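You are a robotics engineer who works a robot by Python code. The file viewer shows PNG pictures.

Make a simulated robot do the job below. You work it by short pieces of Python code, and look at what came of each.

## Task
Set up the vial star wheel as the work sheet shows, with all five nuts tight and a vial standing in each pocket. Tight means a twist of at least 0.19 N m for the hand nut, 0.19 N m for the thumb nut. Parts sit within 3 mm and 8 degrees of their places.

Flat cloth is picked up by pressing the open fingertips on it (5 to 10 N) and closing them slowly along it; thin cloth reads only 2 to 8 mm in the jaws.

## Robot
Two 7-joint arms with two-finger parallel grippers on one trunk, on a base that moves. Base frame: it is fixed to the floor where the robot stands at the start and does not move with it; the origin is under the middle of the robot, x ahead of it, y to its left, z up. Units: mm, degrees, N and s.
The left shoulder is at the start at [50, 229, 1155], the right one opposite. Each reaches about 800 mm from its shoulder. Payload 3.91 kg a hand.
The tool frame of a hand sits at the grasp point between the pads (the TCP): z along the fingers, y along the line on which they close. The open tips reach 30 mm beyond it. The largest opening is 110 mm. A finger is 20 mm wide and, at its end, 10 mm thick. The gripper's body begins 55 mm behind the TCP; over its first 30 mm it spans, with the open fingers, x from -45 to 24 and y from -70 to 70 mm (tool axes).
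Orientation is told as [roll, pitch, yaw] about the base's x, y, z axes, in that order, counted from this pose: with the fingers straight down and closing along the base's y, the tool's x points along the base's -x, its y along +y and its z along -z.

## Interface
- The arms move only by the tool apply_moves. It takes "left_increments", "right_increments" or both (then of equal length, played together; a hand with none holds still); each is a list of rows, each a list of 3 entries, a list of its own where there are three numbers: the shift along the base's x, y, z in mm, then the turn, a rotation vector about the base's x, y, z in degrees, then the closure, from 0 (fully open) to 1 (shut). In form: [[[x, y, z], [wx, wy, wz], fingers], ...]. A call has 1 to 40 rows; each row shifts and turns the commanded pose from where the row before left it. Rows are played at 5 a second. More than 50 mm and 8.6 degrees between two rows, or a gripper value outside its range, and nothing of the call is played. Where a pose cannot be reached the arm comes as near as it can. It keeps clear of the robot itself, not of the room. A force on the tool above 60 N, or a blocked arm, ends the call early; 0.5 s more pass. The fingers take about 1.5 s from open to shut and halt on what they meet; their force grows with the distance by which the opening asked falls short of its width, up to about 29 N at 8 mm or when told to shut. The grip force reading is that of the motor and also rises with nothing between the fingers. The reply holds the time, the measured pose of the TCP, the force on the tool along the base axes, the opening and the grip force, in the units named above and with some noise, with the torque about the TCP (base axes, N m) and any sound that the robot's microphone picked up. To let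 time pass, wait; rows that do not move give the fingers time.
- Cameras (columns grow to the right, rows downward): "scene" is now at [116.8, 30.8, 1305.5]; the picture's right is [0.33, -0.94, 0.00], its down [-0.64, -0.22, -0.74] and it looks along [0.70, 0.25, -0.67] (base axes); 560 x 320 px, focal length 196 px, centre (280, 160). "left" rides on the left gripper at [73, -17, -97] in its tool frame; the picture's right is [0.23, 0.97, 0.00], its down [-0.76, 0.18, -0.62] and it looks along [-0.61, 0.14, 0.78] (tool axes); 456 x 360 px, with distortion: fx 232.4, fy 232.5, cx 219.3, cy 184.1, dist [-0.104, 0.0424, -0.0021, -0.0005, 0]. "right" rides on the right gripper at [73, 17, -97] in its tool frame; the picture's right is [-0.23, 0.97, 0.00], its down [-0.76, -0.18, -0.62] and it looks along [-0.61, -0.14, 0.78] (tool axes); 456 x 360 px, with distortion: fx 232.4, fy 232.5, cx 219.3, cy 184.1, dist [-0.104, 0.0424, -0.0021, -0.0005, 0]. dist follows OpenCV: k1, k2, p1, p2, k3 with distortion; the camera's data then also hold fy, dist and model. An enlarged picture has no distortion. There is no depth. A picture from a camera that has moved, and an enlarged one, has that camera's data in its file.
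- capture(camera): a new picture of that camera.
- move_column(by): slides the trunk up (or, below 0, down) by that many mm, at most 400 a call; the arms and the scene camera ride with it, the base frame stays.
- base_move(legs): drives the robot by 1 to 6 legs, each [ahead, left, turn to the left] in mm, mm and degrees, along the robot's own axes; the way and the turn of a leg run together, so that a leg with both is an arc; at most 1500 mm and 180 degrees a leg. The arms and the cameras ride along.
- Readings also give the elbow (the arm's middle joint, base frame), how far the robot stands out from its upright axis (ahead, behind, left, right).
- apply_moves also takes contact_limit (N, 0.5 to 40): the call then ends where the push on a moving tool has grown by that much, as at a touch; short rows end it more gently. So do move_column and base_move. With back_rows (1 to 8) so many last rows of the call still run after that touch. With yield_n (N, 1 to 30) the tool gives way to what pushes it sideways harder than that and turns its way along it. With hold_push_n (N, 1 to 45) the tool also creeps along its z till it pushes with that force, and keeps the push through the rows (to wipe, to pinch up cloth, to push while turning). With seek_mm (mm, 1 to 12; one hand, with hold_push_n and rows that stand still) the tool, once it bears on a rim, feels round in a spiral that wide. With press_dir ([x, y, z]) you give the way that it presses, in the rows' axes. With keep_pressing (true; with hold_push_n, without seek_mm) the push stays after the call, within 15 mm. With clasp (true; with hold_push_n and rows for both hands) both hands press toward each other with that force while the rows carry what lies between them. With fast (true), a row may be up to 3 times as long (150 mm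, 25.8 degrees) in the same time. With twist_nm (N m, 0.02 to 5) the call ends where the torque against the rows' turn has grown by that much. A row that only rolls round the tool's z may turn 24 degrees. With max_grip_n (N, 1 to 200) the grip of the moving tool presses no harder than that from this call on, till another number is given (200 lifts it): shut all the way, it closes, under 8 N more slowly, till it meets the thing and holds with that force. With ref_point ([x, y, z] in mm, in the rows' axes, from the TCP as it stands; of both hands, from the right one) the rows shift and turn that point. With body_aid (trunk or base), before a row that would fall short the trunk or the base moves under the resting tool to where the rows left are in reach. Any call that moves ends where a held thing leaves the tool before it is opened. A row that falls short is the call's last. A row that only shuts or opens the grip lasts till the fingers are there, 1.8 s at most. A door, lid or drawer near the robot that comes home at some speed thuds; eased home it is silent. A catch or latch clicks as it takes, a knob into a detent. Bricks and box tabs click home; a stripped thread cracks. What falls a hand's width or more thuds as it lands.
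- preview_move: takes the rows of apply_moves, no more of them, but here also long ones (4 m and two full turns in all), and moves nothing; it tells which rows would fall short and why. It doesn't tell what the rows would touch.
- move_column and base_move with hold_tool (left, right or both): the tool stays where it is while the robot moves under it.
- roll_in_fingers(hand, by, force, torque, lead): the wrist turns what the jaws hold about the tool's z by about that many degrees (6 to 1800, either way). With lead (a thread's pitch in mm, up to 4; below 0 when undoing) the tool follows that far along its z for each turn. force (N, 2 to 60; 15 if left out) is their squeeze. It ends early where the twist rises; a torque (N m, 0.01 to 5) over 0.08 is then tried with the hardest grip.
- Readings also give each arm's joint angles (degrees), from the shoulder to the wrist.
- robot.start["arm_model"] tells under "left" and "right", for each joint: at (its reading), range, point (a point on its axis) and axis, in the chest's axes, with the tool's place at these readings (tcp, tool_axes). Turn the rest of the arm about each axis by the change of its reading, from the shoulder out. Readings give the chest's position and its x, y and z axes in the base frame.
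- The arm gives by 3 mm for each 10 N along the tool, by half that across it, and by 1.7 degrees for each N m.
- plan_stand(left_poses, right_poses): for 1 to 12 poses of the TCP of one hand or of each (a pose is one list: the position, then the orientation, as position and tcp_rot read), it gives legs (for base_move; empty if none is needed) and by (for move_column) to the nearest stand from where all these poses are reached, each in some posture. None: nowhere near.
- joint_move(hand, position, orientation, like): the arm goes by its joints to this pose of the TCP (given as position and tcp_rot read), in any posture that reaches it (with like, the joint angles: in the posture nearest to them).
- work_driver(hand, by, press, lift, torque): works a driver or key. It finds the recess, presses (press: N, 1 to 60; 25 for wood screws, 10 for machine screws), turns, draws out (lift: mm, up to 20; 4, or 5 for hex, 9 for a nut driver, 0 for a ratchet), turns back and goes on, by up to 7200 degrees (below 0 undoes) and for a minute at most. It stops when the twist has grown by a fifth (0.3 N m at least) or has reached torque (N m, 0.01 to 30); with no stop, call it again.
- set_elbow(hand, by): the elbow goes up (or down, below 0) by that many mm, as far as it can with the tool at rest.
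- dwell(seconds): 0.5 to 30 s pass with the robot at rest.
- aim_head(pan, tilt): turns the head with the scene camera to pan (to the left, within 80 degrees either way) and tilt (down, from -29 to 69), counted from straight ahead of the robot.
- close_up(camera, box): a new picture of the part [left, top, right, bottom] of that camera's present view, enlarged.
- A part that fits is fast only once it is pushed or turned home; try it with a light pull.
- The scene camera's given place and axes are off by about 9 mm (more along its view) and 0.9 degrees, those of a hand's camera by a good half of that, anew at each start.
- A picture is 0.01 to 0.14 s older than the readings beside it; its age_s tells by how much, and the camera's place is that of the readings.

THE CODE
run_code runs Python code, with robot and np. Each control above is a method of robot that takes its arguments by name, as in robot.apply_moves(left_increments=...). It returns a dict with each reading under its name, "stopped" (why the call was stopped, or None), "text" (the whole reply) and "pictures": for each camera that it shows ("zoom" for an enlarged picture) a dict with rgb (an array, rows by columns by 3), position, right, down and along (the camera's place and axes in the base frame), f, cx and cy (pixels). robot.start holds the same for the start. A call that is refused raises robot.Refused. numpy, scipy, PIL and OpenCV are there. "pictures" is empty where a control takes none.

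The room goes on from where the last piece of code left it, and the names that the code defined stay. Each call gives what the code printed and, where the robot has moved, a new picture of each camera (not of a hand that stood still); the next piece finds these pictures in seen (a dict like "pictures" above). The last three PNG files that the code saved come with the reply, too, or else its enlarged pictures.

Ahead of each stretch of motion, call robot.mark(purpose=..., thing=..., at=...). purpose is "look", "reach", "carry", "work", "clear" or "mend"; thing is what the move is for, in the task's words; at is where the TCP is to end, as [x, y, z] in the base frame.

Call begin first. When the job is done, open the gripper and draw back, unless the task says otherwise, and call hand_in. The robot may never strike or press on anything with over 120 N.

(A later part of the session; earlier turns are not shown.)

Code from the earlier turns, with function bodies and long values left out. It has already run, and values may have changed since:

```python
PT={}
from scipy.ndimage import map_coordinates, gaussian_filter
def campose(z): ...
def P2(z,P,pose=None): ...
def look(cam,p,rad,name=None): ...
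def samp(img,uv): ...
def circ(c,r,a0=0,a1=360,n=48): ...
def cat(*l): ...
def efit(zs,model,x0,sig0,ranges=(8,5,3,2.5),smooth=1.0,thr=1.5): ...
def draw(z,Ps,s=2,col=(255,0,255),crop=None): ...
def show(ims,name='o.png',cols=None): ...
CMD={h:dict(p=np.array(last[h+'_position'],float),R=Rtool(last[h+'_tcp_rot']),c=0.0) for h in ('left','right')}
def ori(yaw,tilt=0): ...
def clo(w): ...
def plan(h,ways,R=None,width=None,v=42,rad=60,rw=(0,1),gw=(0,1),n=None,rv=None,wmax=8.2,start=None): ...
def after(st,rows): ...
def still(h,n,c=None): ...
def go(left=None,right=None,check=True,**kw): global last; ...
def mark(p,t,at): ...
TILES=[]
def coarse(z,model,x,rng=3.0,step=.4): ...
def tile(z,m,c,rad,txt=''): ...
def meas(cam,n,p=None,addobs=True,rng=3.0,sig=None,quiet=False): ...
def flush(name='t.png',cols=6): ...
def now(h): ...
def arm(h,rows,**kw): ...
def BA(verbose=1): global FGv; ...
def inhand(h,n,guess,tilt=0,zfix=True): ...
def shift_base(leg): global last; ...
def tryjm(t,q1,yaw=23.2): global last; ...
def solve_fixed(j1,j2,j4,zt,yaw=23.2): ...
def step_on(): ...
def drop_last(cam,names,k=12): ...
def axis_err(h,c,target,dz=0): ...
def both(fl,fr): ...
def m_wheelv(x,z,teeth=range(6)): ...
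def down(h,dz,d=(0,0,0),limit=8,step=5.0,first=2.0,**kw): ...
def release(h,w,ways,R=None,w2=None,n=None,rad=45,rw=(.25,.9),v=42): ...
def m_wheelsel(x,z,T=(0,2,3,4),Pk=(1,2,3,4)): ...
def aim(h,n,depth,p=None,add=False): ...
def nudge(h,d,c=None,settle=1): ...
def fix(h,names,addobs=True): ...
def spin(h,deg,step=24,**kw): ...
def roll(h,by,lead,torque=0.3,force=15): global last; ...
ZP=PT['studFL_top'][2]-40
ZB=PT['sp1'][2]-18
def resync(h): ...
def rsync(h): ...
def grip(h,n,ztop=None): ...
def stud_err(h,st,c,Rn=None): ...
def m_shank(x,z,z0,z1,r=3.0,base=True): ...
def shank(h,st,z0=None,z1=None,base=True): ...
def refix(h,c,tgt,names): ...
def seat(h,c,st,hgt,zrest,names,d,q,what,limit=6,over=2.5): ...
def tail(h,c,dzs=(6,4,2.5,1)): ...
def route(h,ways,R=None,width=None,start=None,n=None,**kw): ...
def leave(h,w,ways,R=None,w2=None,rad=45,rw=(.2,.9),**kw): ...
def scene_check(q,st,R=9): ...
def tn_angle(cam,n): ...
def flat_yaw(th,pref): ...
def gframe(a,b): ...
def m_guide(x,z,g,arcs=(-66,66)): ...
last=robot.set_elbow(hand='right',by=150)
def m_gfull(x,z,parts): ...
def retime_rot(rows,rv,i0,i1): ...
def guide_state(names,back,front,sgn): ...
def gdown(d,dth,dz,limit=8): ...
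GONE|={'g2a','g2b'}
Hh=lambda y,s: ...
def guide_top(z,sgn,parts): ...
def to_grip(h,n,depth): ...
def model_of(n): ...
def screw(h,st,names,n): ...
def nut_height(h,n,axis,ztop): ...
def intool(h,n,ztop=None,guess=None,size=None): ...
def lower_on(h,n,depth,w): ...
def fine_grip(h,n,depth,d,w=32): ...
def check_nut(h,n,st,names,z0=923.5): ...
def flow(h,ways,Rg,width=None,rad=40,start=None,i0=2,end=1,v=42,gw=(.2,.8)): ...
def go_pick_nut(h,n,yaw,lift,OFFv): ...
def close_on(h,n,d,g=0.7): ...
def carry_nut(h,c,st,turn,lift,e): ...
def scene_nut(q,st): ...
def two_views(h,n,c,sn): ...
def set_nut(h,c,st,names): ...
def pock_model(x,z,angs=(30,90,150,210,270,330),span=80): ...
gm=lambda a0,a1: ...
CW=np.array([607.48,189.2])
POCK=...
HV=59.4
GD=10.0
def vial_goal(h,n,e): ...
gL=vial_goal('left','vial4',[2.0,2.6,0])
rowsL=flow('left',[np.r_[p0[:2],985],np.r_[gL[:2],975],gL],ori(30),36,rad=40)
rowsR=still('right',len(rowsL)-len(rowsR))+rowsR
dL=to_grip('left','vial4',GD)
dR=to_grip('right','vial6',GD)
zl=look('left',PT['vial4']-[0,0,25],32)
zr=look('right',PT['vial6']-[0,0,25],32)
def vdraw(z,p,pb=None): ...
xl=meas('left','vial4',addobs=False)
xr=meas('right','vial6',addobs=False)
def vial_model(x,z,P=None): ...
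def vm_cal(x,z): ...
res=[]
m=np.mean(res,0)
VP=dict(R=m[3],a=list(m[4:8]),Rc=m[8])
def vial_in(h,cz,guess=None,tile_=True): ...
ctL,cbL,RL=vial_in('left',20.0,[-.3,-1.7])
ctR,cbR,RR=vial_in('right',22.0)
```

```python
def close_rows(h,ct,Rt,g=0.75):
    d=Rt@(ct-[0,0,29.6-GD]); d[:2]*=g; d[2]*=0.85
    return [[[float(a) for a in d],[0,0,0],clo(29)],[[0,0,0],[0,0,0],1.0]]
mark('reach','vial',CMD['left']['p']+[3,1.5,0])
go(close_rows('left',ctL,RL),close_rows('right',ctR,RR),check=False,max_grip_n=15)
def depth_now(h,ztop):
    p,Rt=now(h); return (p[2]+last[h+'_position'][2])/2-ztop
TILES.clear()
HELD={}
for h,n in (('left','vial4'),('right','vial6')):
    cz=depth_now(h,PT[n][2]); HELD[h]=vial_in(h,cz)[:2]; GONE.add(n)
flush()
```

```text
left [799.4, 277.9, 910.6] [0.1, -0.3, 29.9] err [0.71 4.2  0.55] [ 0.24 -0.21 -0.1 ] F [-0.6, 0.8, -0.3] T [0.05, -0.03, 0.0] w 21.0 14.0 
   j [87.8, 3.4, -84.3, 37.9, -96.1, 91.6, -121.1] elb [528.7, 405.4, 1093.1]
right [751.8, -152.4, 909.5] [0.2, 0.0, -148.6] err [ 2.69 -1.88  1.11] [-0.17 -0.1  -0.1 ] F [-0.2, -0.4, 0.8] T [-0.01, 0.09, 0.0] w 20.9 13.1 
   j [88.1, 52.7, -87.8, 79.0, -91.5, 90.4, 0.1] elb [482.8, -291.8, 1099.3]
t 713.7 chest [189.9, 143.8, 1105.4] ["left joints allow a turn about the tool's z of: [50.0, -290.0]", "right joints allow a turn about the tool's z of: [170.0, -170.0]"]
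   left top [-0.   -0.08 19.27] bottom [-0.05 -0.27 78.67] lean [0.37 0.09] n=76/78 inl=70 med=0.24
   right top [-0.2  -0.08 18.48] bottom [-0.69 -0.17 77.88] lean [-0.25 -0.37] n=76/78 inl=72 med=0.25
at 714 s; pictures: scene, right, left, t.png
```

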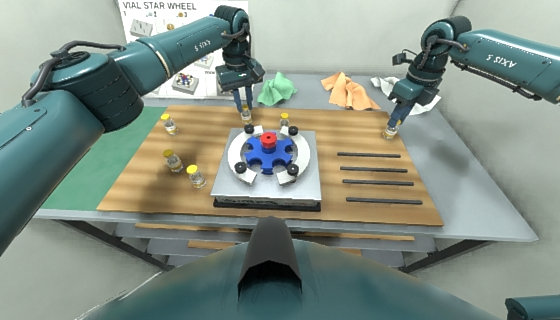

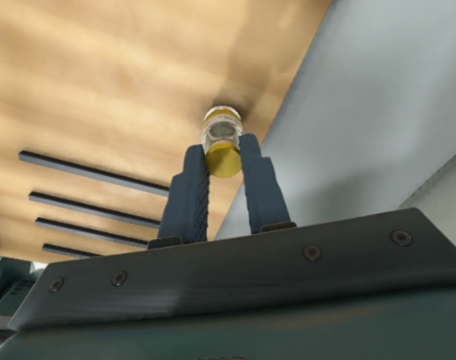

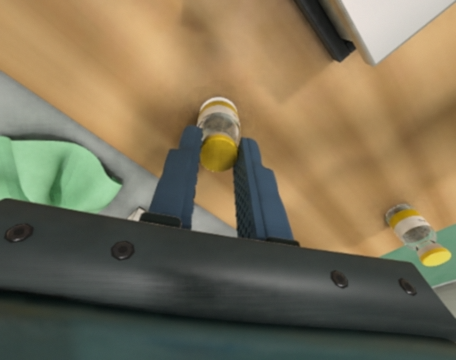

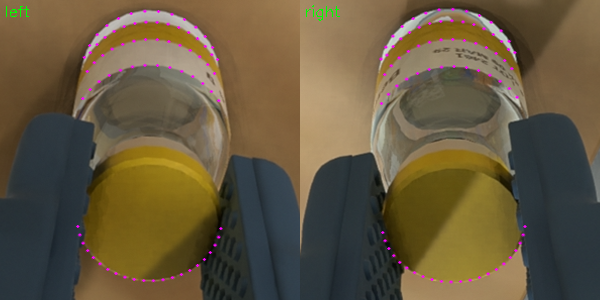

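```python
def carry_vial_rows(h,a,yaw,e,lift=955,rad=30):
    rsync(h); ct,cb=HELD[h]; Rg=ori(yaw); p0=CMD[h]['p']
    hv=POCK[a]+[0,0,5]-Rg@cb-np.array(e); zl=lift+cb[2]
    return flow(h,[np.r_[p0[:2],zl],np.r_[hv[:2],zl],hv],Rg,rad=rad,end=1),hv
def pocket_err(h,a,names,refit=True):
    TILES.clear(); fix(h,names,False); TILES.clear()
    ct,cb=HELD[h]
    if refit: ct,cb,_=vial_in(h,ct[2],ct); HELD[h]=(ct,cb)
    p,Rt=now(h); qb=p+Rt@cb; qt=p+Rt@ct; d=np.r_[POCK[a][:2]-qb[:2],0]
    if refit:
        z=look(h,POCK[a],30); m=lambda x,z:circ(x[:3],15.6,a+180-75,a+180+75,n=30)
        pc=np.r_[CW+(POCK[a][:2]-CW)*50.1/50.4,915.1]; x=efit(z,m,pc,[1,1,.001],ranges=(5,3,2)); print('   pocket seen off by',x[:2]-pc[:2],efit.info)
        TILES.append(tile(z,cat(m(x,z),circ(qb,14.5,n=30)),POCK[a],27,'pocket'))
    print('bottom',qb,'top',qt,'shift',d[:2]); return d,qb
rows,hv=carry_vial_rows('left',30,30,[1.0,3.0,0])
mark('carry','vial',hv+[1,3,0]); arm('left',rows)
NM=['cap','tnBL','tnBR','tnFL','tnFR']
d,qb=pocket_err('left',30,NM); flush()
```

```text
preview 15 every row is in reach
left [649.5, 211.7, 999.5] [-0.1, 0.3, 29.8] err [-0.78  0.66  0.73] [-0.24  0.21 -0.2 ] F [0.2, -0.2, 0.8] T [0.02, 0.02, -0.02] w 21.0 14.3 
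   j [98.4, 16.7, -85.5, 86.5, -82.0, 97.1, -84.8] elb [507.4, 472.6, 1146.4]
t 716.9 chest [188.8, 144.3, 1101.4] ["left joints allow a turn about the tool's z of: [80.0, -260.0]"]
skip tnBL n=26/64 inl=17 med=0.30
skip tnFR n=0/64 inl=0 med=nan
fix [ 0.37 -0.86 -1.57  0.01  0.03 -0.03] {'cap': 0.0, 'tnBR': 0.4, 'tnFL': 0.5}
   left top [ 0.15 -0.08 19.27] bottom [-0.18 -0.27 78.67] lean [ 0.19 -0.32] n=75/78 inl=68 med=0.26
   pocket seen off by [-0.22  0.02] n=28/30 inl=24 med=0.33
bottom [650.73 211.42 920.78] top [650.55 211.74 980.18] shift [0.72 2.41]
at 717 s; pictures: scene, left, t.png
```

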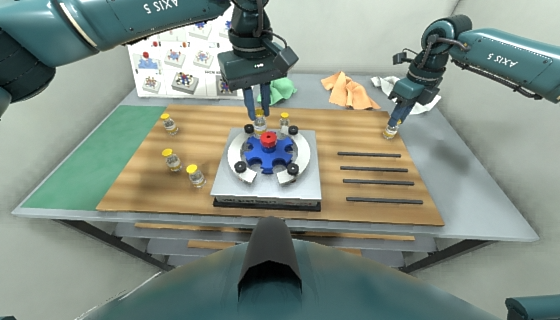

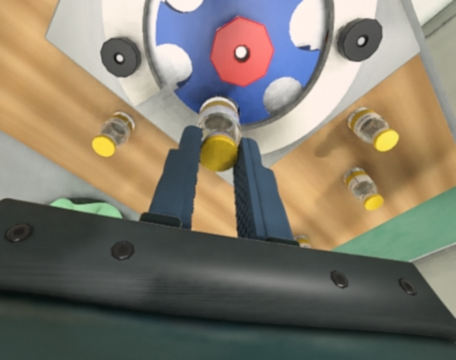

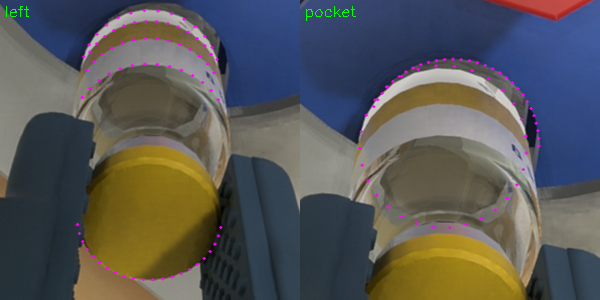

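```python
def seat_vial(h,a,d,qb,names):
    mark('carry','vial',[*POCK[a][:2],ZP+HELD[h][1][2]])
    if np.linalg.norm(d)>0.7:
        nudge(h,d*.75+[0,0,min(0,917-qb[2])],settle=0); d,qb=pocket_err(h,a,names,False)
    if np.linalg.norm(d)>1.5: print('still off'); return False,d,qb
    down(h,qb[2]-ZP+2.5,d*.8 if np.linalg.norm(d)>.3 else (0,0,0),limit=4,step=5,first=0.6)
    d,qb=pocket_err(h,a,names,True); ok=qb[2]<ZP+2.0; print('seated' if ok else 'NOT DOWN'); return ok,d,qb
ok,d,qb=seat_vial('left',30,d,qb,['cap','tnBR','tnFL']); flush()
```

```text
left [650.4, 214.3, 996.1] [-0.1, 0.3, 29.8] err [-0.42  1.46  1.12] [-0.24  0.21 -0.2 ] F [-0.3, 0.4, -1.1] T [0.02, 0.0, -0.01] w 21.0 13.8 
   j [98.1, 17.1, -85.7, 86.7, -82.4, 96.8, -85.1] elb [508.5, 476.2, 1144.7]
t 717.6 chest [188.7, 144.2, 1101.4] ["left joints allow a turn about the tool's z of: [80.0, -260.0]"]
fix [ 0.28 -1.04 -0.54  0.01  0.05 -0.05] {'cap': 0.3, 'tnBR': 0.7, 'tnFL': 0.8}
bottom [651.86 213.84 917.05] top [651.61 214.23 976.45] shift [-0.4  -0.01]
preview 11 every row is in reach
STOPPED: stopped in row 11 (left hand): the force on the tool changed by as much as was asked; the commanded pose now lies on the row's line, as far along as the tool got
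left [653.0, 215.2, 960.7] [-0.2, 0.3, 29.8] err [2.5  2.37 3.98] [-0.32  0.16 -0.2 ] F [1.1, -0.5, 0.5] T [-0.04, -0.05, 0.0] w 21.0 13.8 
   j [94.8, 17.7, -87.6, 88.2, -85.3, 93.6, -84.7] elb [506.1, 481.3, 1124.8]
t 720.4 chest [188.7, 144.2, 1101.4] ["left joints allow a turn about the tool's z of: [80.0, -260.0]", "stopped in row 11 (left hand): the force on the tool changed by as much as was asked; the commanded pose now lies on the row's line, as far along as the tool got"]
went 35.4 of 38.3
fix [-0.42 -0.43  0.29  0.    0.   -0.07] {'cap': 0.7, 'tnBR': 0.4, 'tnFL': 1.0}
   left top [ 0.05 -0.03 19.27] bottom [-0.43 -0.27 78.67] lean [ 0.52 -0.3 ] n=40/78 inl=34 med=0.54
   pocket seen off by [-0.19 -0.08] n=29/30 inl=28 med=0.25
bottom [652.4  214.57 881.74] top [651.88 214.87 941.14] shift [-0.94 -0.74]
seated
at 720 s; pictures: scene, left, t.png
```

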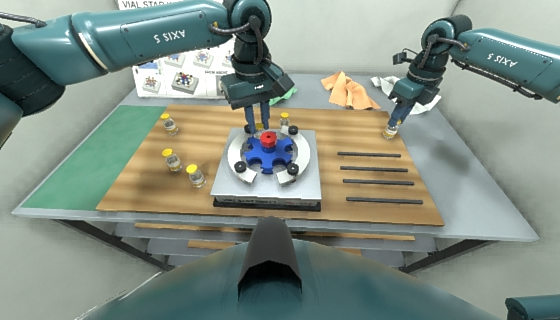

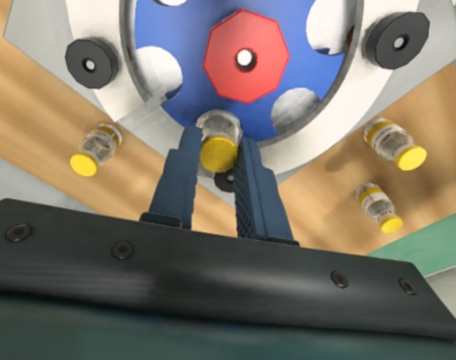

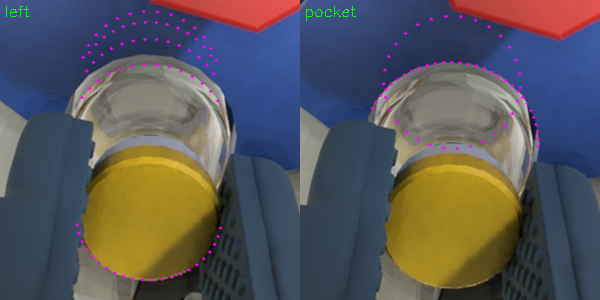

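```python
def leave_to_vial(h,n,yaw,e,lift=1003,w=33):
    rsync(h); rows=[[[0,0,0],[0,0,0],clo(w)]]; st=after(CMD[h],rows); p0=st['p']; g=vial_goal(h,n,e)
    return rows+flow(h,[np.r_[p0[:2],lift],np.r_[g[:2],lift-25],g],ori(yaw),36,rad=30,start=st,i0=3),g
rowsL,gL=leave_to_vial('left','vial3',90,[2.3,2.5,0.5])
rowsR,hv=carry_vial_rows('right',270,-90,[1.0,-1.0,0.5])
rowsR=still('right',1)+rowsR; print(len(rowsL),len(rowsR))
mark('carry','vial',hv+[1,-1,0]); go(rowsL,rowsR)
d,qb=pocket_err('right',270,NM)
ctL,cbL,RL=vial_in('left',depth_now('left',PT['vial3'][2])); flush()
```

```text
20 21
preview 21 every row is in reach
left [740.3, 495.0, 908.9] [0.3, 0.2, 90.1] err [ 0.78  3.51 -0.98] [-0.2  0.3  0.1] F [0.5, 0.0, 0.7] T [-0.01, 0.0, 0.02] w 35.4 0.1 
   j [89.1, 39.1, -89.2, 64.6, -90.4, 90.0, -69.8] elb [453.7, 580.2, 1101.2]
right [607.7, 138.6, 998.4] [0.0, -0.2, -90.0] err [ 1.71 -1.9   0.92] [-0.2 -0.  -0. ] F [-0.1, -0.5, -0.3] T [-0.04, 0.03, 0.01] w 20.9 13.3 
   j [99.1, 23.3, -85.5, 101.1, -80.3, 96.4, -6.1] elb [558.8, -156.4, 1151.6]
t 725.0 chest [187.8, 145.3, 1104.6] ["left joints allow a turn about the tool's z of: [100.0, -240.0]", "right joints allow a turn about the tool's z of: [180.0, -160.0]"]
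skip tnBL n=0/64 inl=0 med=nan
skip tnFL n=12/64 inl=12 med=0.10
fix [ 1.58  0.44 -0.4  -0.01  0.03 -0.02] {'cap': 0.3, 'tnBR': 0.6, 'tnFR': 0.7}
   right top [-0.17 -0.13 18.48] bottom [-0.68 -0.17 77.88] lean [ 0.07 -0.56] n=76/78 inl=70 med=0.24
   pocket seen off by [-0.01  0.09] n=29/30 inl=27 med=0.25
bottom [608.7  137.32 919.44] top [608.62 137.88 978.84] shift [-1.88  1.49]
   left top [ 0.59 -0.82 17.88] bottom [-0.36 -0.96 77.27] lean [-0.14  0.65] n=78/78 inl=76 med=0.26
at 725 s; pictures: scene, right, left, t.png
```

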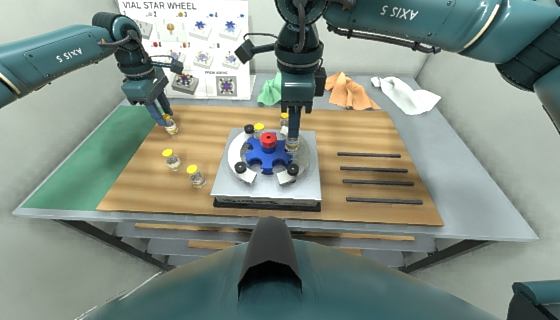

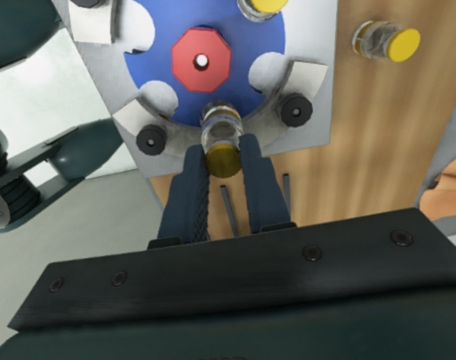

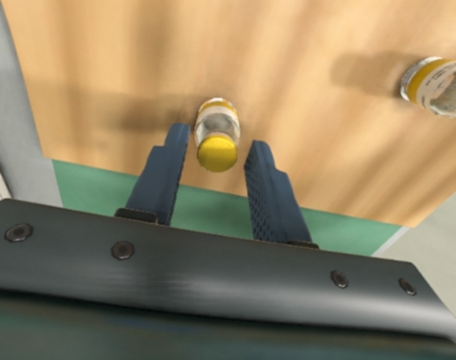

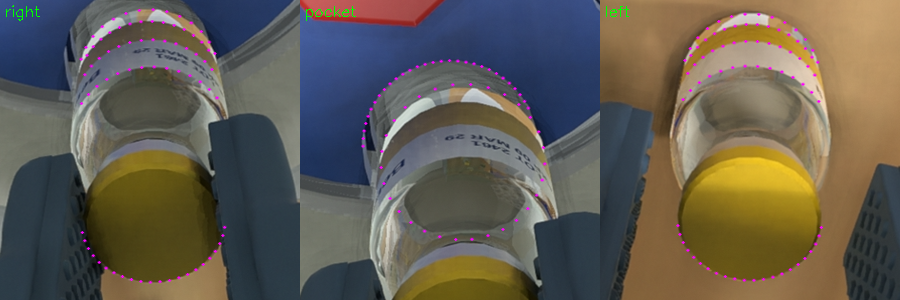

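```python
ok,d,qb=seat_vial('right',270,d,qb,['cap','tnBR','tnFR']); flush()
```

```text
right [606.4, 138.1, 995.2] [0.0, -0.2, -90.0] err [ 1.82 -3.51  0.17] [-0.2 -0.  -0. ] F [0.0, -0.6, -0.7] T [-0.02, 0.01, -0.04] w 20.9 13.8 
   j [99.0, 23.4, -85.5, 101.6, -80.4, 96.2, -5.7] elb [553.9, -156.3, 1149.2]
t 725.5 chest [187.7, 145.3, 1104.6] ["right joints allow a turn about the tool's z of: [180.0, -160.0]"]
fix [ 1.1   0.34 -0.19 -0.    0.03 -0.02] {'cap': 0.3, 'tnBR': 0.5, 'tnFR': 0.4}
bottom [606.47 137.2  918.39] top [606.41 137.82 977.79] shift [0.35 1.61]
still off
at 726 s; pictures: scene, 1734_zoom.png, 1736_zoom.png, 1738_zoom.png
```

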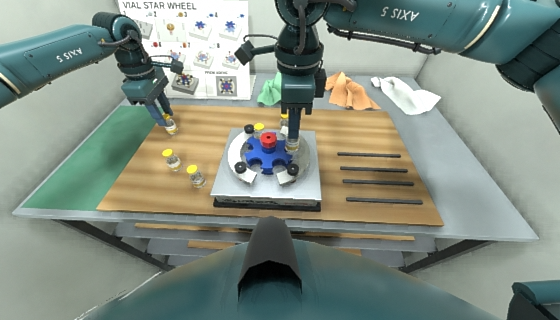

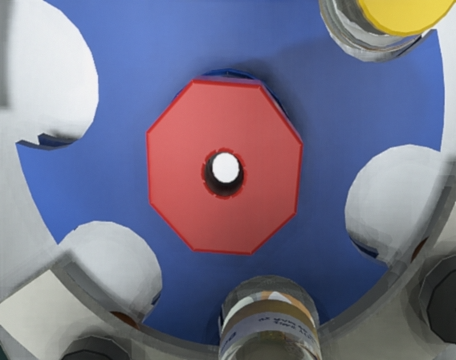

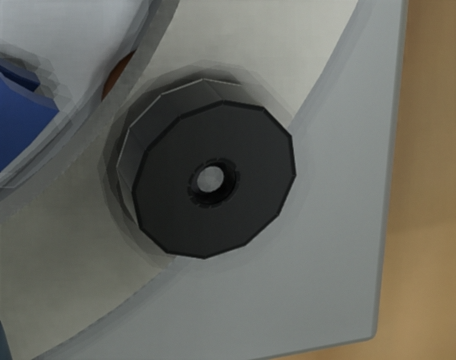

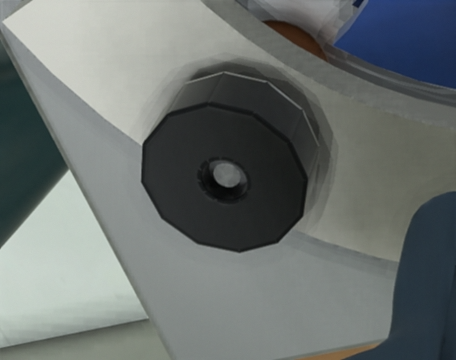

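```python
ok,d,qb=seat_vial('right',270,d,qb,['cap','tnBR','tnFR']); flush()
```

```text
right [607.3, 140.2, 994.5] [0.0, -0.2, -90.0] err [ 2.46 -2.62  0.85] [-0.2 -0.  -0. ] F [0.4, 0.1, 0.6] T [-0.01, 0.0, -0.02] w 20.9 13.9 
   j [98.9, 23.0, -85.7, 101.1, -80.5, 96.1, -5.8] elb [556.9, -153.8, 1151.4]
t 726.0 chest [187.8, 145.5, 1104.6] ["right joints allow a turn about the tool's z of: [180.0, -160.0]"]
fix [ 0.36  0.33 -0.27 -0.    0.02 -0.02] {'cap': 0.5, 'tnBR': 0.6, 'tnFR': 0.4}
bottom [607.59 139.24 917.1 ] top [607.57 139.89 976.5 ] shift [-0.77 -0.43]
preview 11 every row is in reach
STOPPED: stopped in row 11 (right hand): the force on the tool changed by as much as was asked; the commanded pose now lies on the row's line, as far along as the tool got
right [606.0, 138.7, 958.9] [0.0, -0.2, -90.0] err [ 1.77 -3.77  3.56] [-0.2 -0.  -0. ] F [0.4, -0.4, 0.8] T [0.0, -0.02, 0.01] w 20.9 13.2 
   j [95.4, 23.7, -88.0, 102.9, -84.3, 93.0, -5.4] elb [559.7, -159.0, 1130.3]
t 728.9 chest [187.7, 145.4, 1104.5] ["right joints allow a turn about the tool's z of: [180.0, -160.0]", "stopped in row 11 (right hand): the force on the tool changed by as much as was asked; the commanded pose now lies on the row's line, as far along as the tool got"]
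went 35.6 of 38.3
fix [ 0.47  0.24 -0.06  0.    0.03 -0.03] {'cap': 0.6, 'tnBR': 1.0, 'tnFR': 0.6}
   right top [-0.11 -0.26 18.48] bottom [-0.28  1.41 77.88] lean [ 1.8 -0.3] n=41/78 inl=30 med=0.47
   pocket seen off by [-0.03  0.07] n=29/30 inl=26 med=0.35
bottom [608.8  138.1  881.34] top [607.   138.39 940.74] shift [-1.98  0.71]
seated
at 729 s; pictures: scene, right, t.png
```

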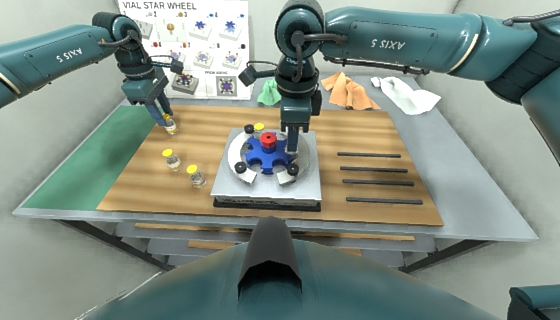

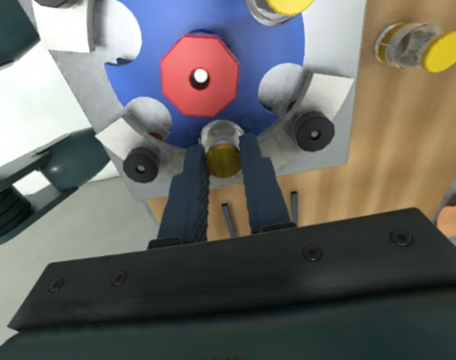

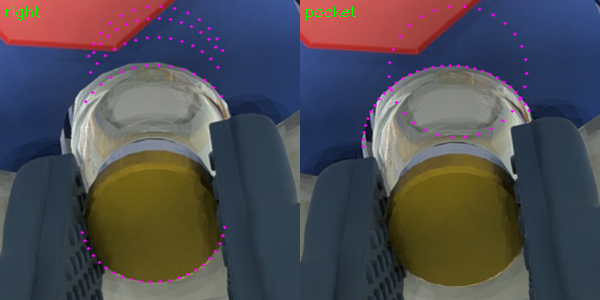

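```python
rowsR,gR=leave_to_vial('right','vial5',-30,[2.2,-2.5,1.0])
rowsL=close_rows('left',ctL,RL)
mark('reach','vial',gR+[2.2,-2.5,1]); go(rowsL,rowsR,max_grip_n=15)
TILES.clear()
HELD['left']=vial_in('left',depth_now('left',PT['vial3'][2]))[:2]; GONE.add('vial3')
ctR,cbR,RR=vial_in('right',depth_now('right',PT['vial5'][2])); flush()
```

```text
preview 20 every row is in reach
left [739.9, 495.2, 910.6] [0.3, 0.2, 90.0] err [-0.24  4.14 -0.75] [-0.2  0.3 -0. ] F [-0.6, 0.2, 0.3] T [0.0, -0.02, -0.02] w 20.6 13.7 
   j [89.3, 39.0, -89.2, 64.6, -90.4, 90.2, -69.7] elb [454.6, 577.8, 1103.2]
right [761.4, 156.8, 909.8] [0.0, 0.3, -29.9] err [ 2.04 -2.97  0.41] [0.15 0.26 0.1 ] F [-0.3, -0.1, 0.6] T [-0.01, -0.01, -0.01] w 36.0 0.0 
   j [89.4, 8.6, -89.5, 57.5, -90.6, 90.0, -95.8] elb [570.9, -75.8, 1102.4]
t 732.9 chest [187.7, 145.4, 1104.6] ["left joints allow a turn about the tool's z of: [100.0, -240.0]", "right joints allow a turn about the tool's z of: [270.0, -70.0]"]
   left top [-0.06  0.09 19.93] bottom [-0.64 -0.97 79.32] lean [0.81 0.37] n=74/78 inl=71 med=0.24
   right top [ 0.6   0.7  19.17] bottom [ 0.04  0.62 78.57] lean [ 0.35 -0.24] n=76/78 inl=75 med=0.19
at 733 s; pictures: scene, right, left, t.png
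```

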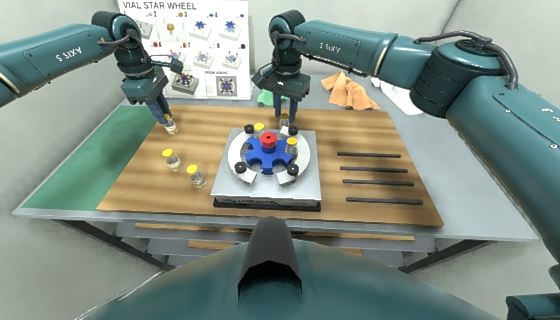

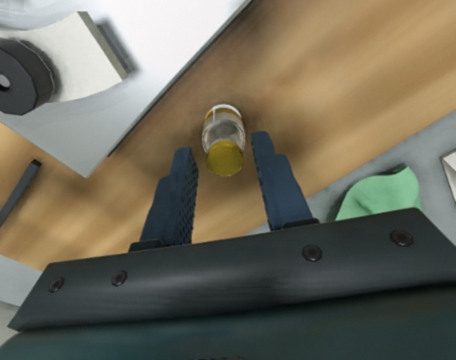

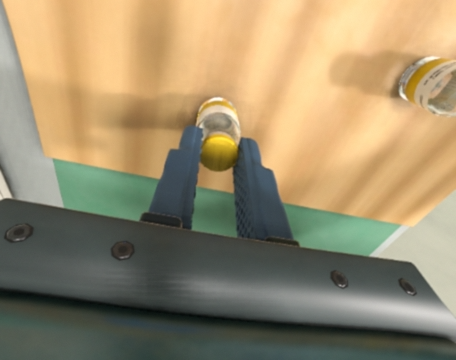

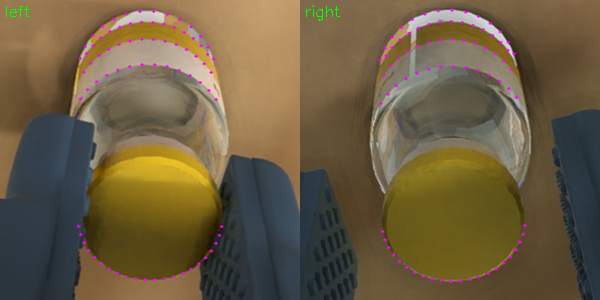

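```python
mark('reach','vial',CMD['right']['p']+[2,-2.5,0.5])
arm('right',close_rows('right',ctR,RR),check=False,max_grip_n=15)
TILES.clear(); HELD['right']=vial_in('right',depth_now('right',PT['vial5'][2]))[:2]; GONE.add('vial5')
assert 19<last['right_width']<23
rows,hv=carry_vial_rows('right',330,-30,[2.0,-2.8,0.5],lift=948)
mark('carry','vial',hv+[2,-2.8,0]); arm('right',rows)
d,qb=pocket_err('right',330,NM); flush()
```

```text
right [760.3, 157.2, 910.8] [0.0, 0.3, -29.9] err [ 1.07 -3.25  1.04] [0.15 0.26 0.1 ] F [0.2, 0.3, 0.0] T [-0.02, -0.03, 0.01] w 20.6 13.0 
   j [89.5, 8.4, -89.4, 57.3, -90.5, 90.1, -95.8] elb [569.6, -75.8, 1096.2]
t 734.1 chest [187.7, 145.3, 1104.6] ["right joints allow a turn about the tool's z of: [270.0, -70.0]"]
   right top [-0.23  0.07 20.18] bottom [-0.64 -0.23 79.58] lean [-0.01 -0.4 ] n=77/78 inl=74 med=0.24
preview 13 every row is in reach
right [650.1, 164.4, 1001.8] [0.0, 0.3, -29.9] err [ 1.74 -2.35  2.62] [0.15 0.26 0.1 ] F [-0.7, 0.5, -1.0] T [0.04, -0.02, 0.03] w 20.4 13.1 
   j [97.1, 16.6, -83.6, 87.5, -83.3, 98.6, -73.0] elb [566.1, -120.4, 1143.4]
t 736.8 chest [187.8, 145.4, 1104.6] ["right joints allow a turn about the tool's z of: [250.0, -100.0]"]
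skip tnBR n=16/64 inl=11 med=0.49
skip tnFL n=0/64 inl=0 med=nan
fix [ 1.05  0.02 -0.26  0.    0.05 -0.04] {'cap': 0.4, 'tnBL': 1.1, 'tnFR': 0.5}
   right top [ 0.01 -0.08 20.18] bottom [-0.73 -0.21 79.58] lean [ 0.35 -0.41] n=73/78 inl=71 med=0.24
   pocket seen off by [-0.13  0.05] n=30/30 inl=28 med=0.39
bottom [650.82 164.14 921.17] top [650.47 164.55 980.57] shift [-0.02 -0.7 ]
at 737 s; pictures: scene, right, t.png
```

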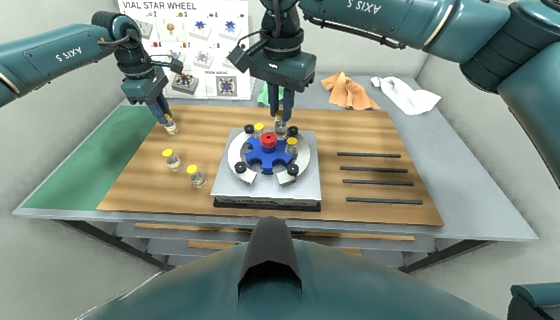

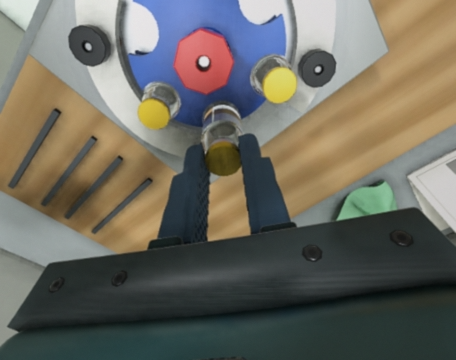

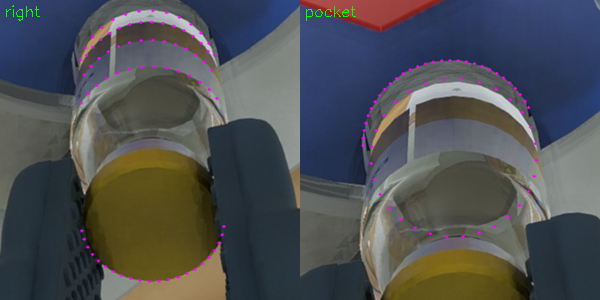

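```python
ok,d,qb=seat_vial('right',330,d*0.9,qb,['cap','tnBL','tnFR']); flush()
```

```text
preview 12 every row is in reach
STOPPED: stopped in row 12 (right hand): the force on the tool changed by as much as was asked; the commanded pose now lies on the row's line, as far along as the tool got
right [649.1, 164.9, 961.3] [0.1, -0.2, -29.9] err [ 0.76 -1.34  4.49] [-0.01 -0.22  0.1 ] F [0.6, 0.2, 0.7] T [0.02, 0.0, 0.0] w 20.4 13.1 
   j [93.6, 17.3, -86.0, 89.7, -86.8, 95.0, -72.1] elb [568.9, -122.8, 1124.4]
t 739.8 chest [187.7, 145.4, 1104.5] ["right joints allow a turn about the tool's z of: [240.0, -100.0]", "stopped in row 12 (right hand): the force on the tool changed by as much as was asked; the commanded pose now lies on the row's line, as far along as the tool got"]
went 40.5 of 42.4
fix [-0.13  1.38  0.18 -0.    0.02 -0.04] {'cap': 0.5, 'tnBL': 0.8, 'tnFR': 0.4}
   right top [ 0.04 -0.21 20.18] bottom [-1.49 -1.3  79.59] lean [ 1.07 -1.75] n=41/78 inl=31 med=0.45
   pocket seen off by [-0.11  0.07] n=30/30 inl=28 med=0.32
bottom [650.68 162.52 881.86] top [649.6  164.27 941.26] shift [0.12 0.91]
seated
at 740 s; pictures: scene, right, t.png
```

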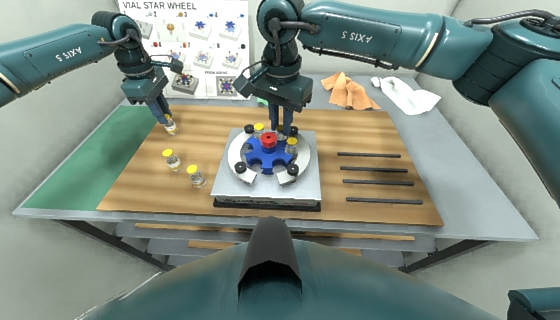

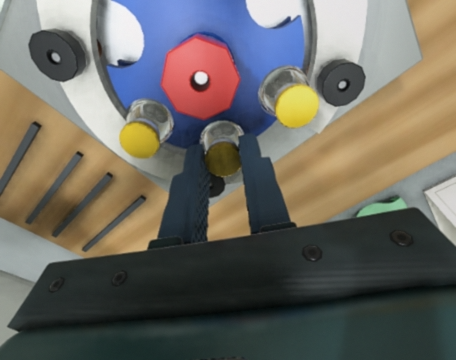

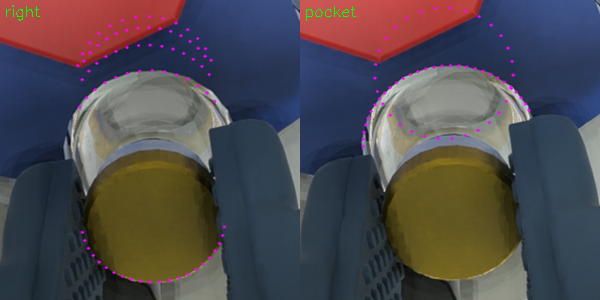

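```python
def leave_to(h,goal,yaw,lift=1010,w=33,w2=60):
    rsync(h); rows=[[[0,0,0],[0,0,0],clo(w)]]; st=after(CMD[h],rows); p0=st['p']
    return rows+plan(h,[np.r_[p0[:2],lift],np.array(goal,float)],ori(yaw),w2,start=st,rad=30,rw=(.25,1),gw=(.35,.9))
rowsR=leave_to('right',[640,-60,1035],-30,lift=1020)
rowsL,hv=carry_vial_rows('left',90,90,[0.0,1.8,0.5],lift=950)
rowsL=still('left',2)+rowsL; print(len(rowsL),len(rowsR))
mark('carry','vial',hv+[0,1.8,0]); go(rowsL,rowsR)
d,qb=pocket_err('left',90,NM); flush()
```

```text
20 10
preview 20 every row is in reach
left [606.7, 240.6, 998.9] [-0.1, 0.1, 90.1] err [-0.47  3.44 -0.02] [-0.1 -0.1  0.1] F [0.5, -0.4, 0.2] T [0.05, 0.02, 0.02] w 20.6 13.2 
   j [97.6, 24.8, -84.3, 100.5, -81.5, 97.4, -18.7] elb [493.0, 515.2, 1145.9]
right [640.8, -63.3, 1034.6] [-0.1, 0.4, -29.9] err [ 0.8 -3.3 -0.4] [0.11 0.4  0.1 ] F [0.2, -0.8, -0.1] T [0.01, -0.04, 0.03] w 59.8 0.1 
   j [98.9, 54.5, -79.5, 105.9, -79.5, 105.6, -91.3] elb [475.1, -302.1, 1141.3]
t 744.2 chest [188.5, 145.1, 1106.9] ["left joints allow a turn about the tool's z of: [150.0, -190.0]", "right joints allow a turn about the tool's z of: [260.0, -80.0]"]
skip tnBR n=0/64 inl=0 med=nan
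skip tnFR n=0/64 inl=0 med=nan
fix [-0.86 -0.62 -0.55  0.01  0.01 -0.02] {'cap': 0.5, 'tnBL': 0.3, 'tnFL': 0.3}
   left top [ 0.01  0.06 19.93] bottom [-0.56 -0.81 79.33] lean [0.87 0.51] n=75/78 inl=70 med=0.27
   pocket seen off by [-0.17 -0.06] n=29/30 inl=26 med=0.32
bottom [607.87 240.66 919.16] top [607.   240.15 978.56] shift [ 0.27 -1.07]
at 744 s; pictures: scene, right, left, t.png
```

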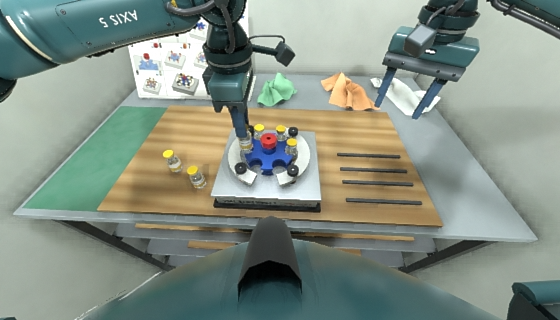

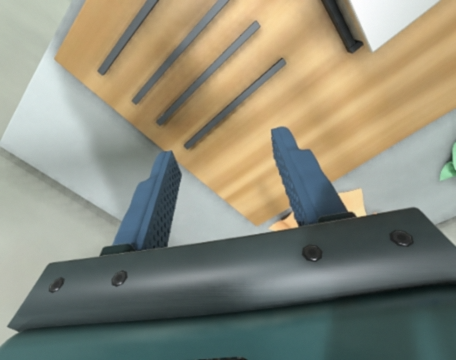

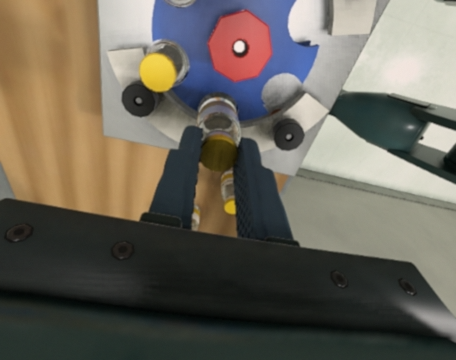

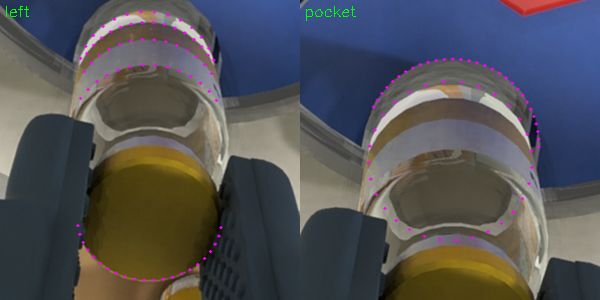

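```python
ok,d,qb=seat_vial('left',90,d,qb,['cap','tnBL','tnFL']); flush()
```

```text
left [605.4, 240.4, 996.5] [-0.1, 0.1, 90.1] err [-1.98  4.04 -0.26] [-0.1 -0.1  0.1] F [-0.1, -0.2, 0.4] T [-0.01, -0.02, 0.02] w 20.6 14.3 
   j [97.4, 24.6, -84.5, 100.5, -81.7, 97.2, -18.6] elb [495.0, 513.7, 1144.7]
t 744.6 chest [188.5, 145.1, 1106.9] ["left joints allow a turn about the tool's z of: [150.0, -190.0]"]
fix [ 0.3   0.15 -0.33 -0.01  0.02 -0.02] {'cap': 0.4, 'tnBL': 0.5, 'tnFL': 0.2}
bottom [607.74 239.62 917.  ] top [606.96 239.18 976.4 ] shift [ 0.4  -0.03]
preview 11 every row is in reach
STOPPED: stopped in row 11 (left hand): the force on the tool changed by as much as was asked; the commanded pose now lies on the row's line, as far along as the tool got
left [607.9, 241.1, 961.3] [-0.1, 0.1, 90.1] err [0.2  4.76 2.74] [-0.1 -0.1  0.1] F [0.0, 0.3, 0.8] T [0.0, -0.01, -0.02] w 20.6 14.0 
   j [94.0, 25.1, -86.8, 101.6, -85.4, 94.1, -18.5] elb [493.0, 518.2, 1127.0]
t 747.5 chest [188.4, 145.1, 1106.9] ["left joints allow a turn about the tool's z of: [150.0, -190.0]", "stopped in row 11 (left hand): the force on the tool changed by as much as was asked; the commanded pose now lies on the row's line, as far along as the tool got"]
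went 35.2 of 38.2
fix [ 0.56 -0.41  0.02 -0.01  0.03 -0.01] {'cap': 1.2, 'tnBL': 0.8, 'tnFL': 0.3}
   left top [-0.06  0.07 19.93] bottom [ 1.31  0.94 79.33] lean [-0.94 -1.46] n=37/78 inl=31 med=0.30
   pocket seen off by [-0.19 -0.13] n=27/30 inl=27 med=0.32
bottom [607.53 238.34 881.41] top [608.47 239.8  940.81] shift [0.61 1.26]
seated
at 748 s; pictures: scene, left, t.png
```

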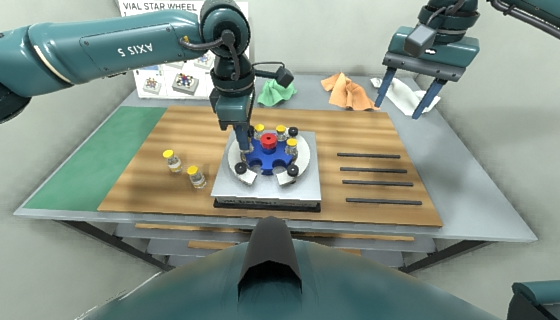

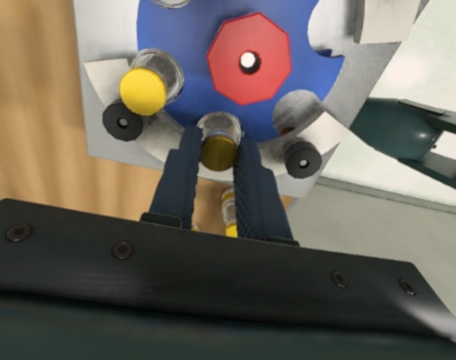

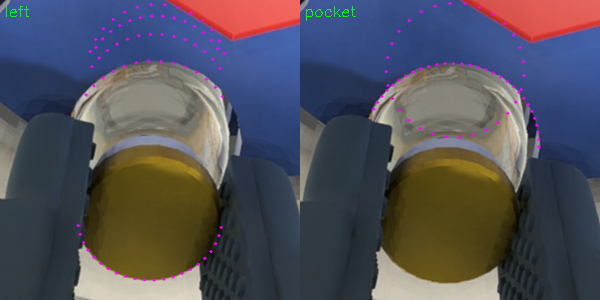

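```python
rowsL,gL=leave_to_vial('left','vial1',145,[0.5,4.0,0.],lift=1000)
mark('reach','vial',gL+[.5,4,0]); arm('left',rowsL)
TILES.clear(); ctL,cbL,RL=vial_in('left',depth_now('left',PT['vial1'][2])); flush()
```

```text
preview 19 every row is in reach
left [561.5, 357.7, 909.8] [0.3, -0.2, 145.0] err [ 0.8   4.17 -0.59] [-0.13  0.34  0.  ] F [1.1, 0.3, 0.6] T [0.01, -0.03, -0.03] w 35.8 0.1 
   j [88.8, 49.2, -90.4, 118.6, -91.0, 89.2, 29.1] elb [413.2, 619.9, 1105.1]
t 751.7 chest [189.0, 144.5, 1109.6] ["left joints allow a turn about the tool's z of: [200.0, -140.0]"]
   left top [-1.4  -0.2  19.39] bottom [-1.36 -0.5  78.78] lean [-0.14  0.07] n=76/78 inl=74 med=0.22
at 752 s; pictures: scene, left, t.png
```

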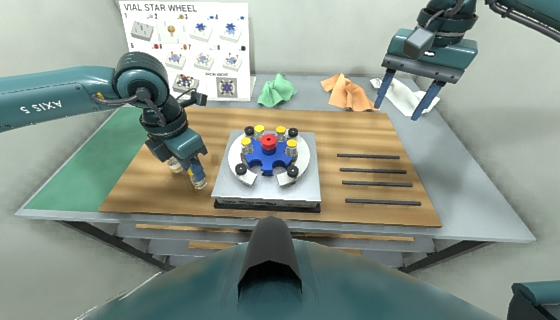

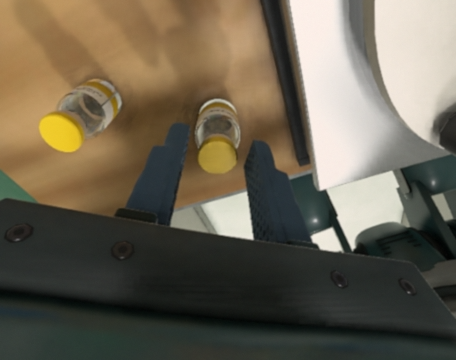

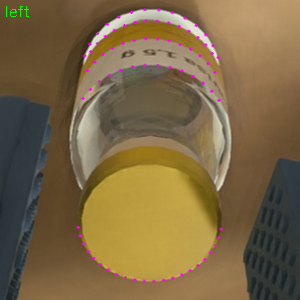

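```python
mark('reach','vial',CMD['left']['p']+[1,4,0])
arm('left',close_rows('left',ctL,RL),check=False,max_grip_n=15)
TILES.clear(); HELD['left']=vial_in('left',depth_now('left',PT['vial1'][2]))[:2]; GONE.add('vial1')
assert 19<last['left_width']<23
rows,hv=carry_vial_rows('left',210,210,[0.0,3.0,0.3],lift=950)
mark('carry','vial',hv+[0,3,0]); arm('left',rows)
d,qb=pocket_err('left',210,NM); flush()
```

```text
left [559.9, 359.0, 909.6] [0.3, -0.1, 145.0] err [-0.03  4.75 -0.97] [-0.19  0.25  0.  ] F [-0.4, 0.3, 0.0] T [-0.02, -0.02, -0.03] w 20.8 14.1 
   j [88.7, 49.5, -90.4, 119.0, -91.0, 89.2, 29.1] elb [412.8, 621.5, 1101.7]
t 753.0 chest [189.0, 144.5, 1109.6] ["left joints allow a turn about the tool's z of: [200.0, -140.0]"]
   left top [ 0.36 -0.01 19.47] bottom [ 0.42 -0.25 78.87] lean [-0.15  0.02] n=76/78 inl=72 med=0.14
preview 18 every row is in reach
left [563.9, 164.2, 997.2] [-0.2, -0.1, -150.1] err [ 0.63  3.05 -1.47] [ 0.12  0.19 -0.1 ] F [0.5, 0.4, -1.2] T [-0.01, 0.02, -0.01] w 20.8 13.8 
   j [104.3, 13.8, -90.6, 101.9, -75.6, 90.0, 112.7] elb [506.6, 457.6, 1181.9]
t 756.7 chest [188.7, 145.5, 1107.4] ["left joints allow a turn about the tool's z of: [280.0, -60.0]"]
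skip tnBL n=0/64 inl=0 med=nan
skip tnFR n=20/64 inl=16 med=0.64
fix [ 1.02  0.75  0.24 -0.01  0.01 -0.01] {'cap': 0.3, 'tnBR': 0.1, 'tnFL': 0.3}
   left top [ 0.59  0.03 19.47] bottom [ 0.37 -0.18 78.87] lean [-0.42  0.15] n=75/78 inl=73 med=0.24
   pocket seen off by [0.07 0.04] n=29/30 inl=26 med=0.35
bottom [564.4  164.69 918.55] top [564.83 164.54 977.95] shift [-0.9  -0.12]
at 757 s; pictures: scene, left, t.png
```

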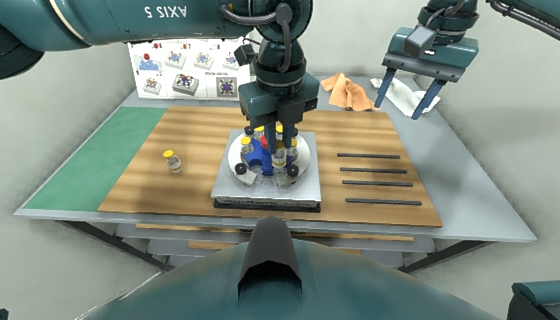

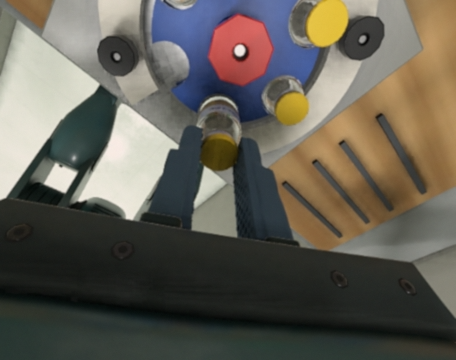

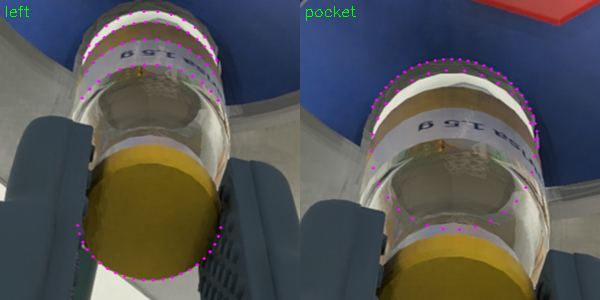

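```python
POCK[210][:2]-=[0.35,0.2]; d=d-[0.35,0.2,0]
ok,d,qb=seat_vial('left',210,d,qb,['cap','tnBR','tnFL']); flush()
```

```text
left [562.5, 163.8, 996.0] [-0.2, -0.1, -150.1] err [ 0.17  2.89 -1.12] [ 0.12  0.19 -0.1 ] F [-0.3, -0.2, -0.3] T [0.02, 0.01, 0.0] w 20.8 14.8 
   j [104.2, 13.8, -90.7, 102.2, -75.8, 89.9, 112.9] elb [506.6, 457.6, 1181.9]
t 757.2 chest [188.7, 145.5, 1107.4] ["left joints allow a turn about the tool's z of: [280.0, -60.0]"]
fix [ 0.26  2.26  0.03 -0.01  0.01 -0.02] {'cap': 0.2, 'tnBR': 0.2, 'tnFL': 0.3}
bottom [563.19 164.55 917.3 ] top [563.64 164.41 976.7 ] shift [-0.03 -0.18]
preview 9 every row is in reach
STOPPED: stopped in row 9 (left hand): the force on the tool changed by as much as was asked; the commanded pose now lies on the row's line, as far along as the tool got
left [563.2, 163.7, 961.3] [-0.2, -0.1, -150.1] err [0.87 2.79 2.69] [ 0.12  0.19 -0.1 ] F [0.5, -0.3, -0.2] T [0.01, 0.02, -0.02] w 20.8 13.8 
   j [100.9, 13.8, -93.6, 103.5, -79.7, 86.7, 113.7] elb [513.5, 457.9, 1165.0]
t 759.5 chest [188.7, 145.5, 1107.3] ["left joints allow a turn about the tool's z of: [280.0, -60.0]", "stopped in row 9 (left hand): the force on the tool changed by as much as was asked; the commanded pose now lies on the row's line, as far along as the tool got"]
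went 34.7 of 38.5
fix [ 0.77  0.6   0.81 -0.01  0.02 -0.05] {'cap': 0.4, 'tnBR': 0.6, 'tnFL': 0.7}
   left top [ 0.59  0.11 19.47] bottom [ 1.04  0.79 78.87] lean [ 0.57 -0.32] n=48/78 inl=32 med=0.69
   pocket seen off by [0.42 0.29] n=28/30 inl=26 med=0.40
bottom [564.48 164.05 881.38] top [563.91 164.38 940.78] shift [-1.33  0.32]
seated
at 760 s; pictures: scene, left, t.png
```

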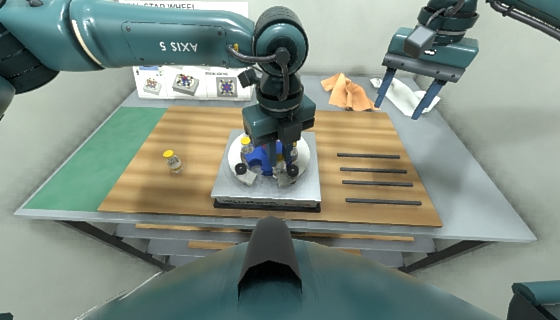

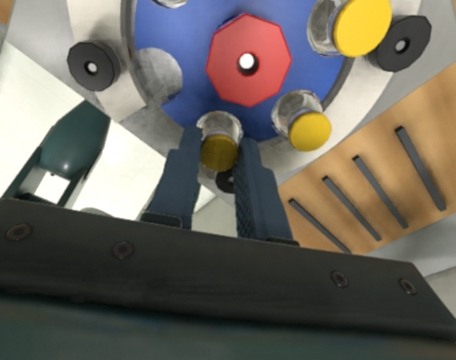

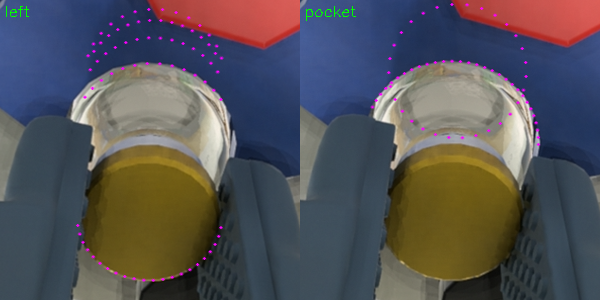

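```python
rowsL,gL=leave_to_vial('left','vial2',150,[0.5,4.2,-0.3],lift=1005)
mark('reach','vial',gL+[.5,4,0]); arm('left',rowsL)
TILES.clear(); ctL,cbL,RL=vial_in('left',depth_now('left',PT['vial2'][2])); flush()
```

```text
preview 20 every row is in reach
left [605.3, 430.7, 910.6] [-0.4, -0.1, 150.2] err [-0.85  3.73 -0.1 ] [ 0.4  -0.11  0.2 ] F [1.4, 0.6, 0.1] T [-0.04, -0.05, -0.03] w 35.7 0.1 
   j [91.4, 55.0, -93.3, 107.8, -90.2, 87.9, 17.7] elb [387.4, 636.5, 1112.1]
t 763.9 chest [188.4, 145.1, 1107.6] ["left joints allow a turn about the tool's z of: [190.0, -150.0]"]
   left top [-0.03 -0.63 19.97] bottom [-0.14 -0.31 79.37] lean [-0.18  0.1 ] n=74/78 inl=73 med=0.14
at 764 s; pictures: scene, left, t.png
```

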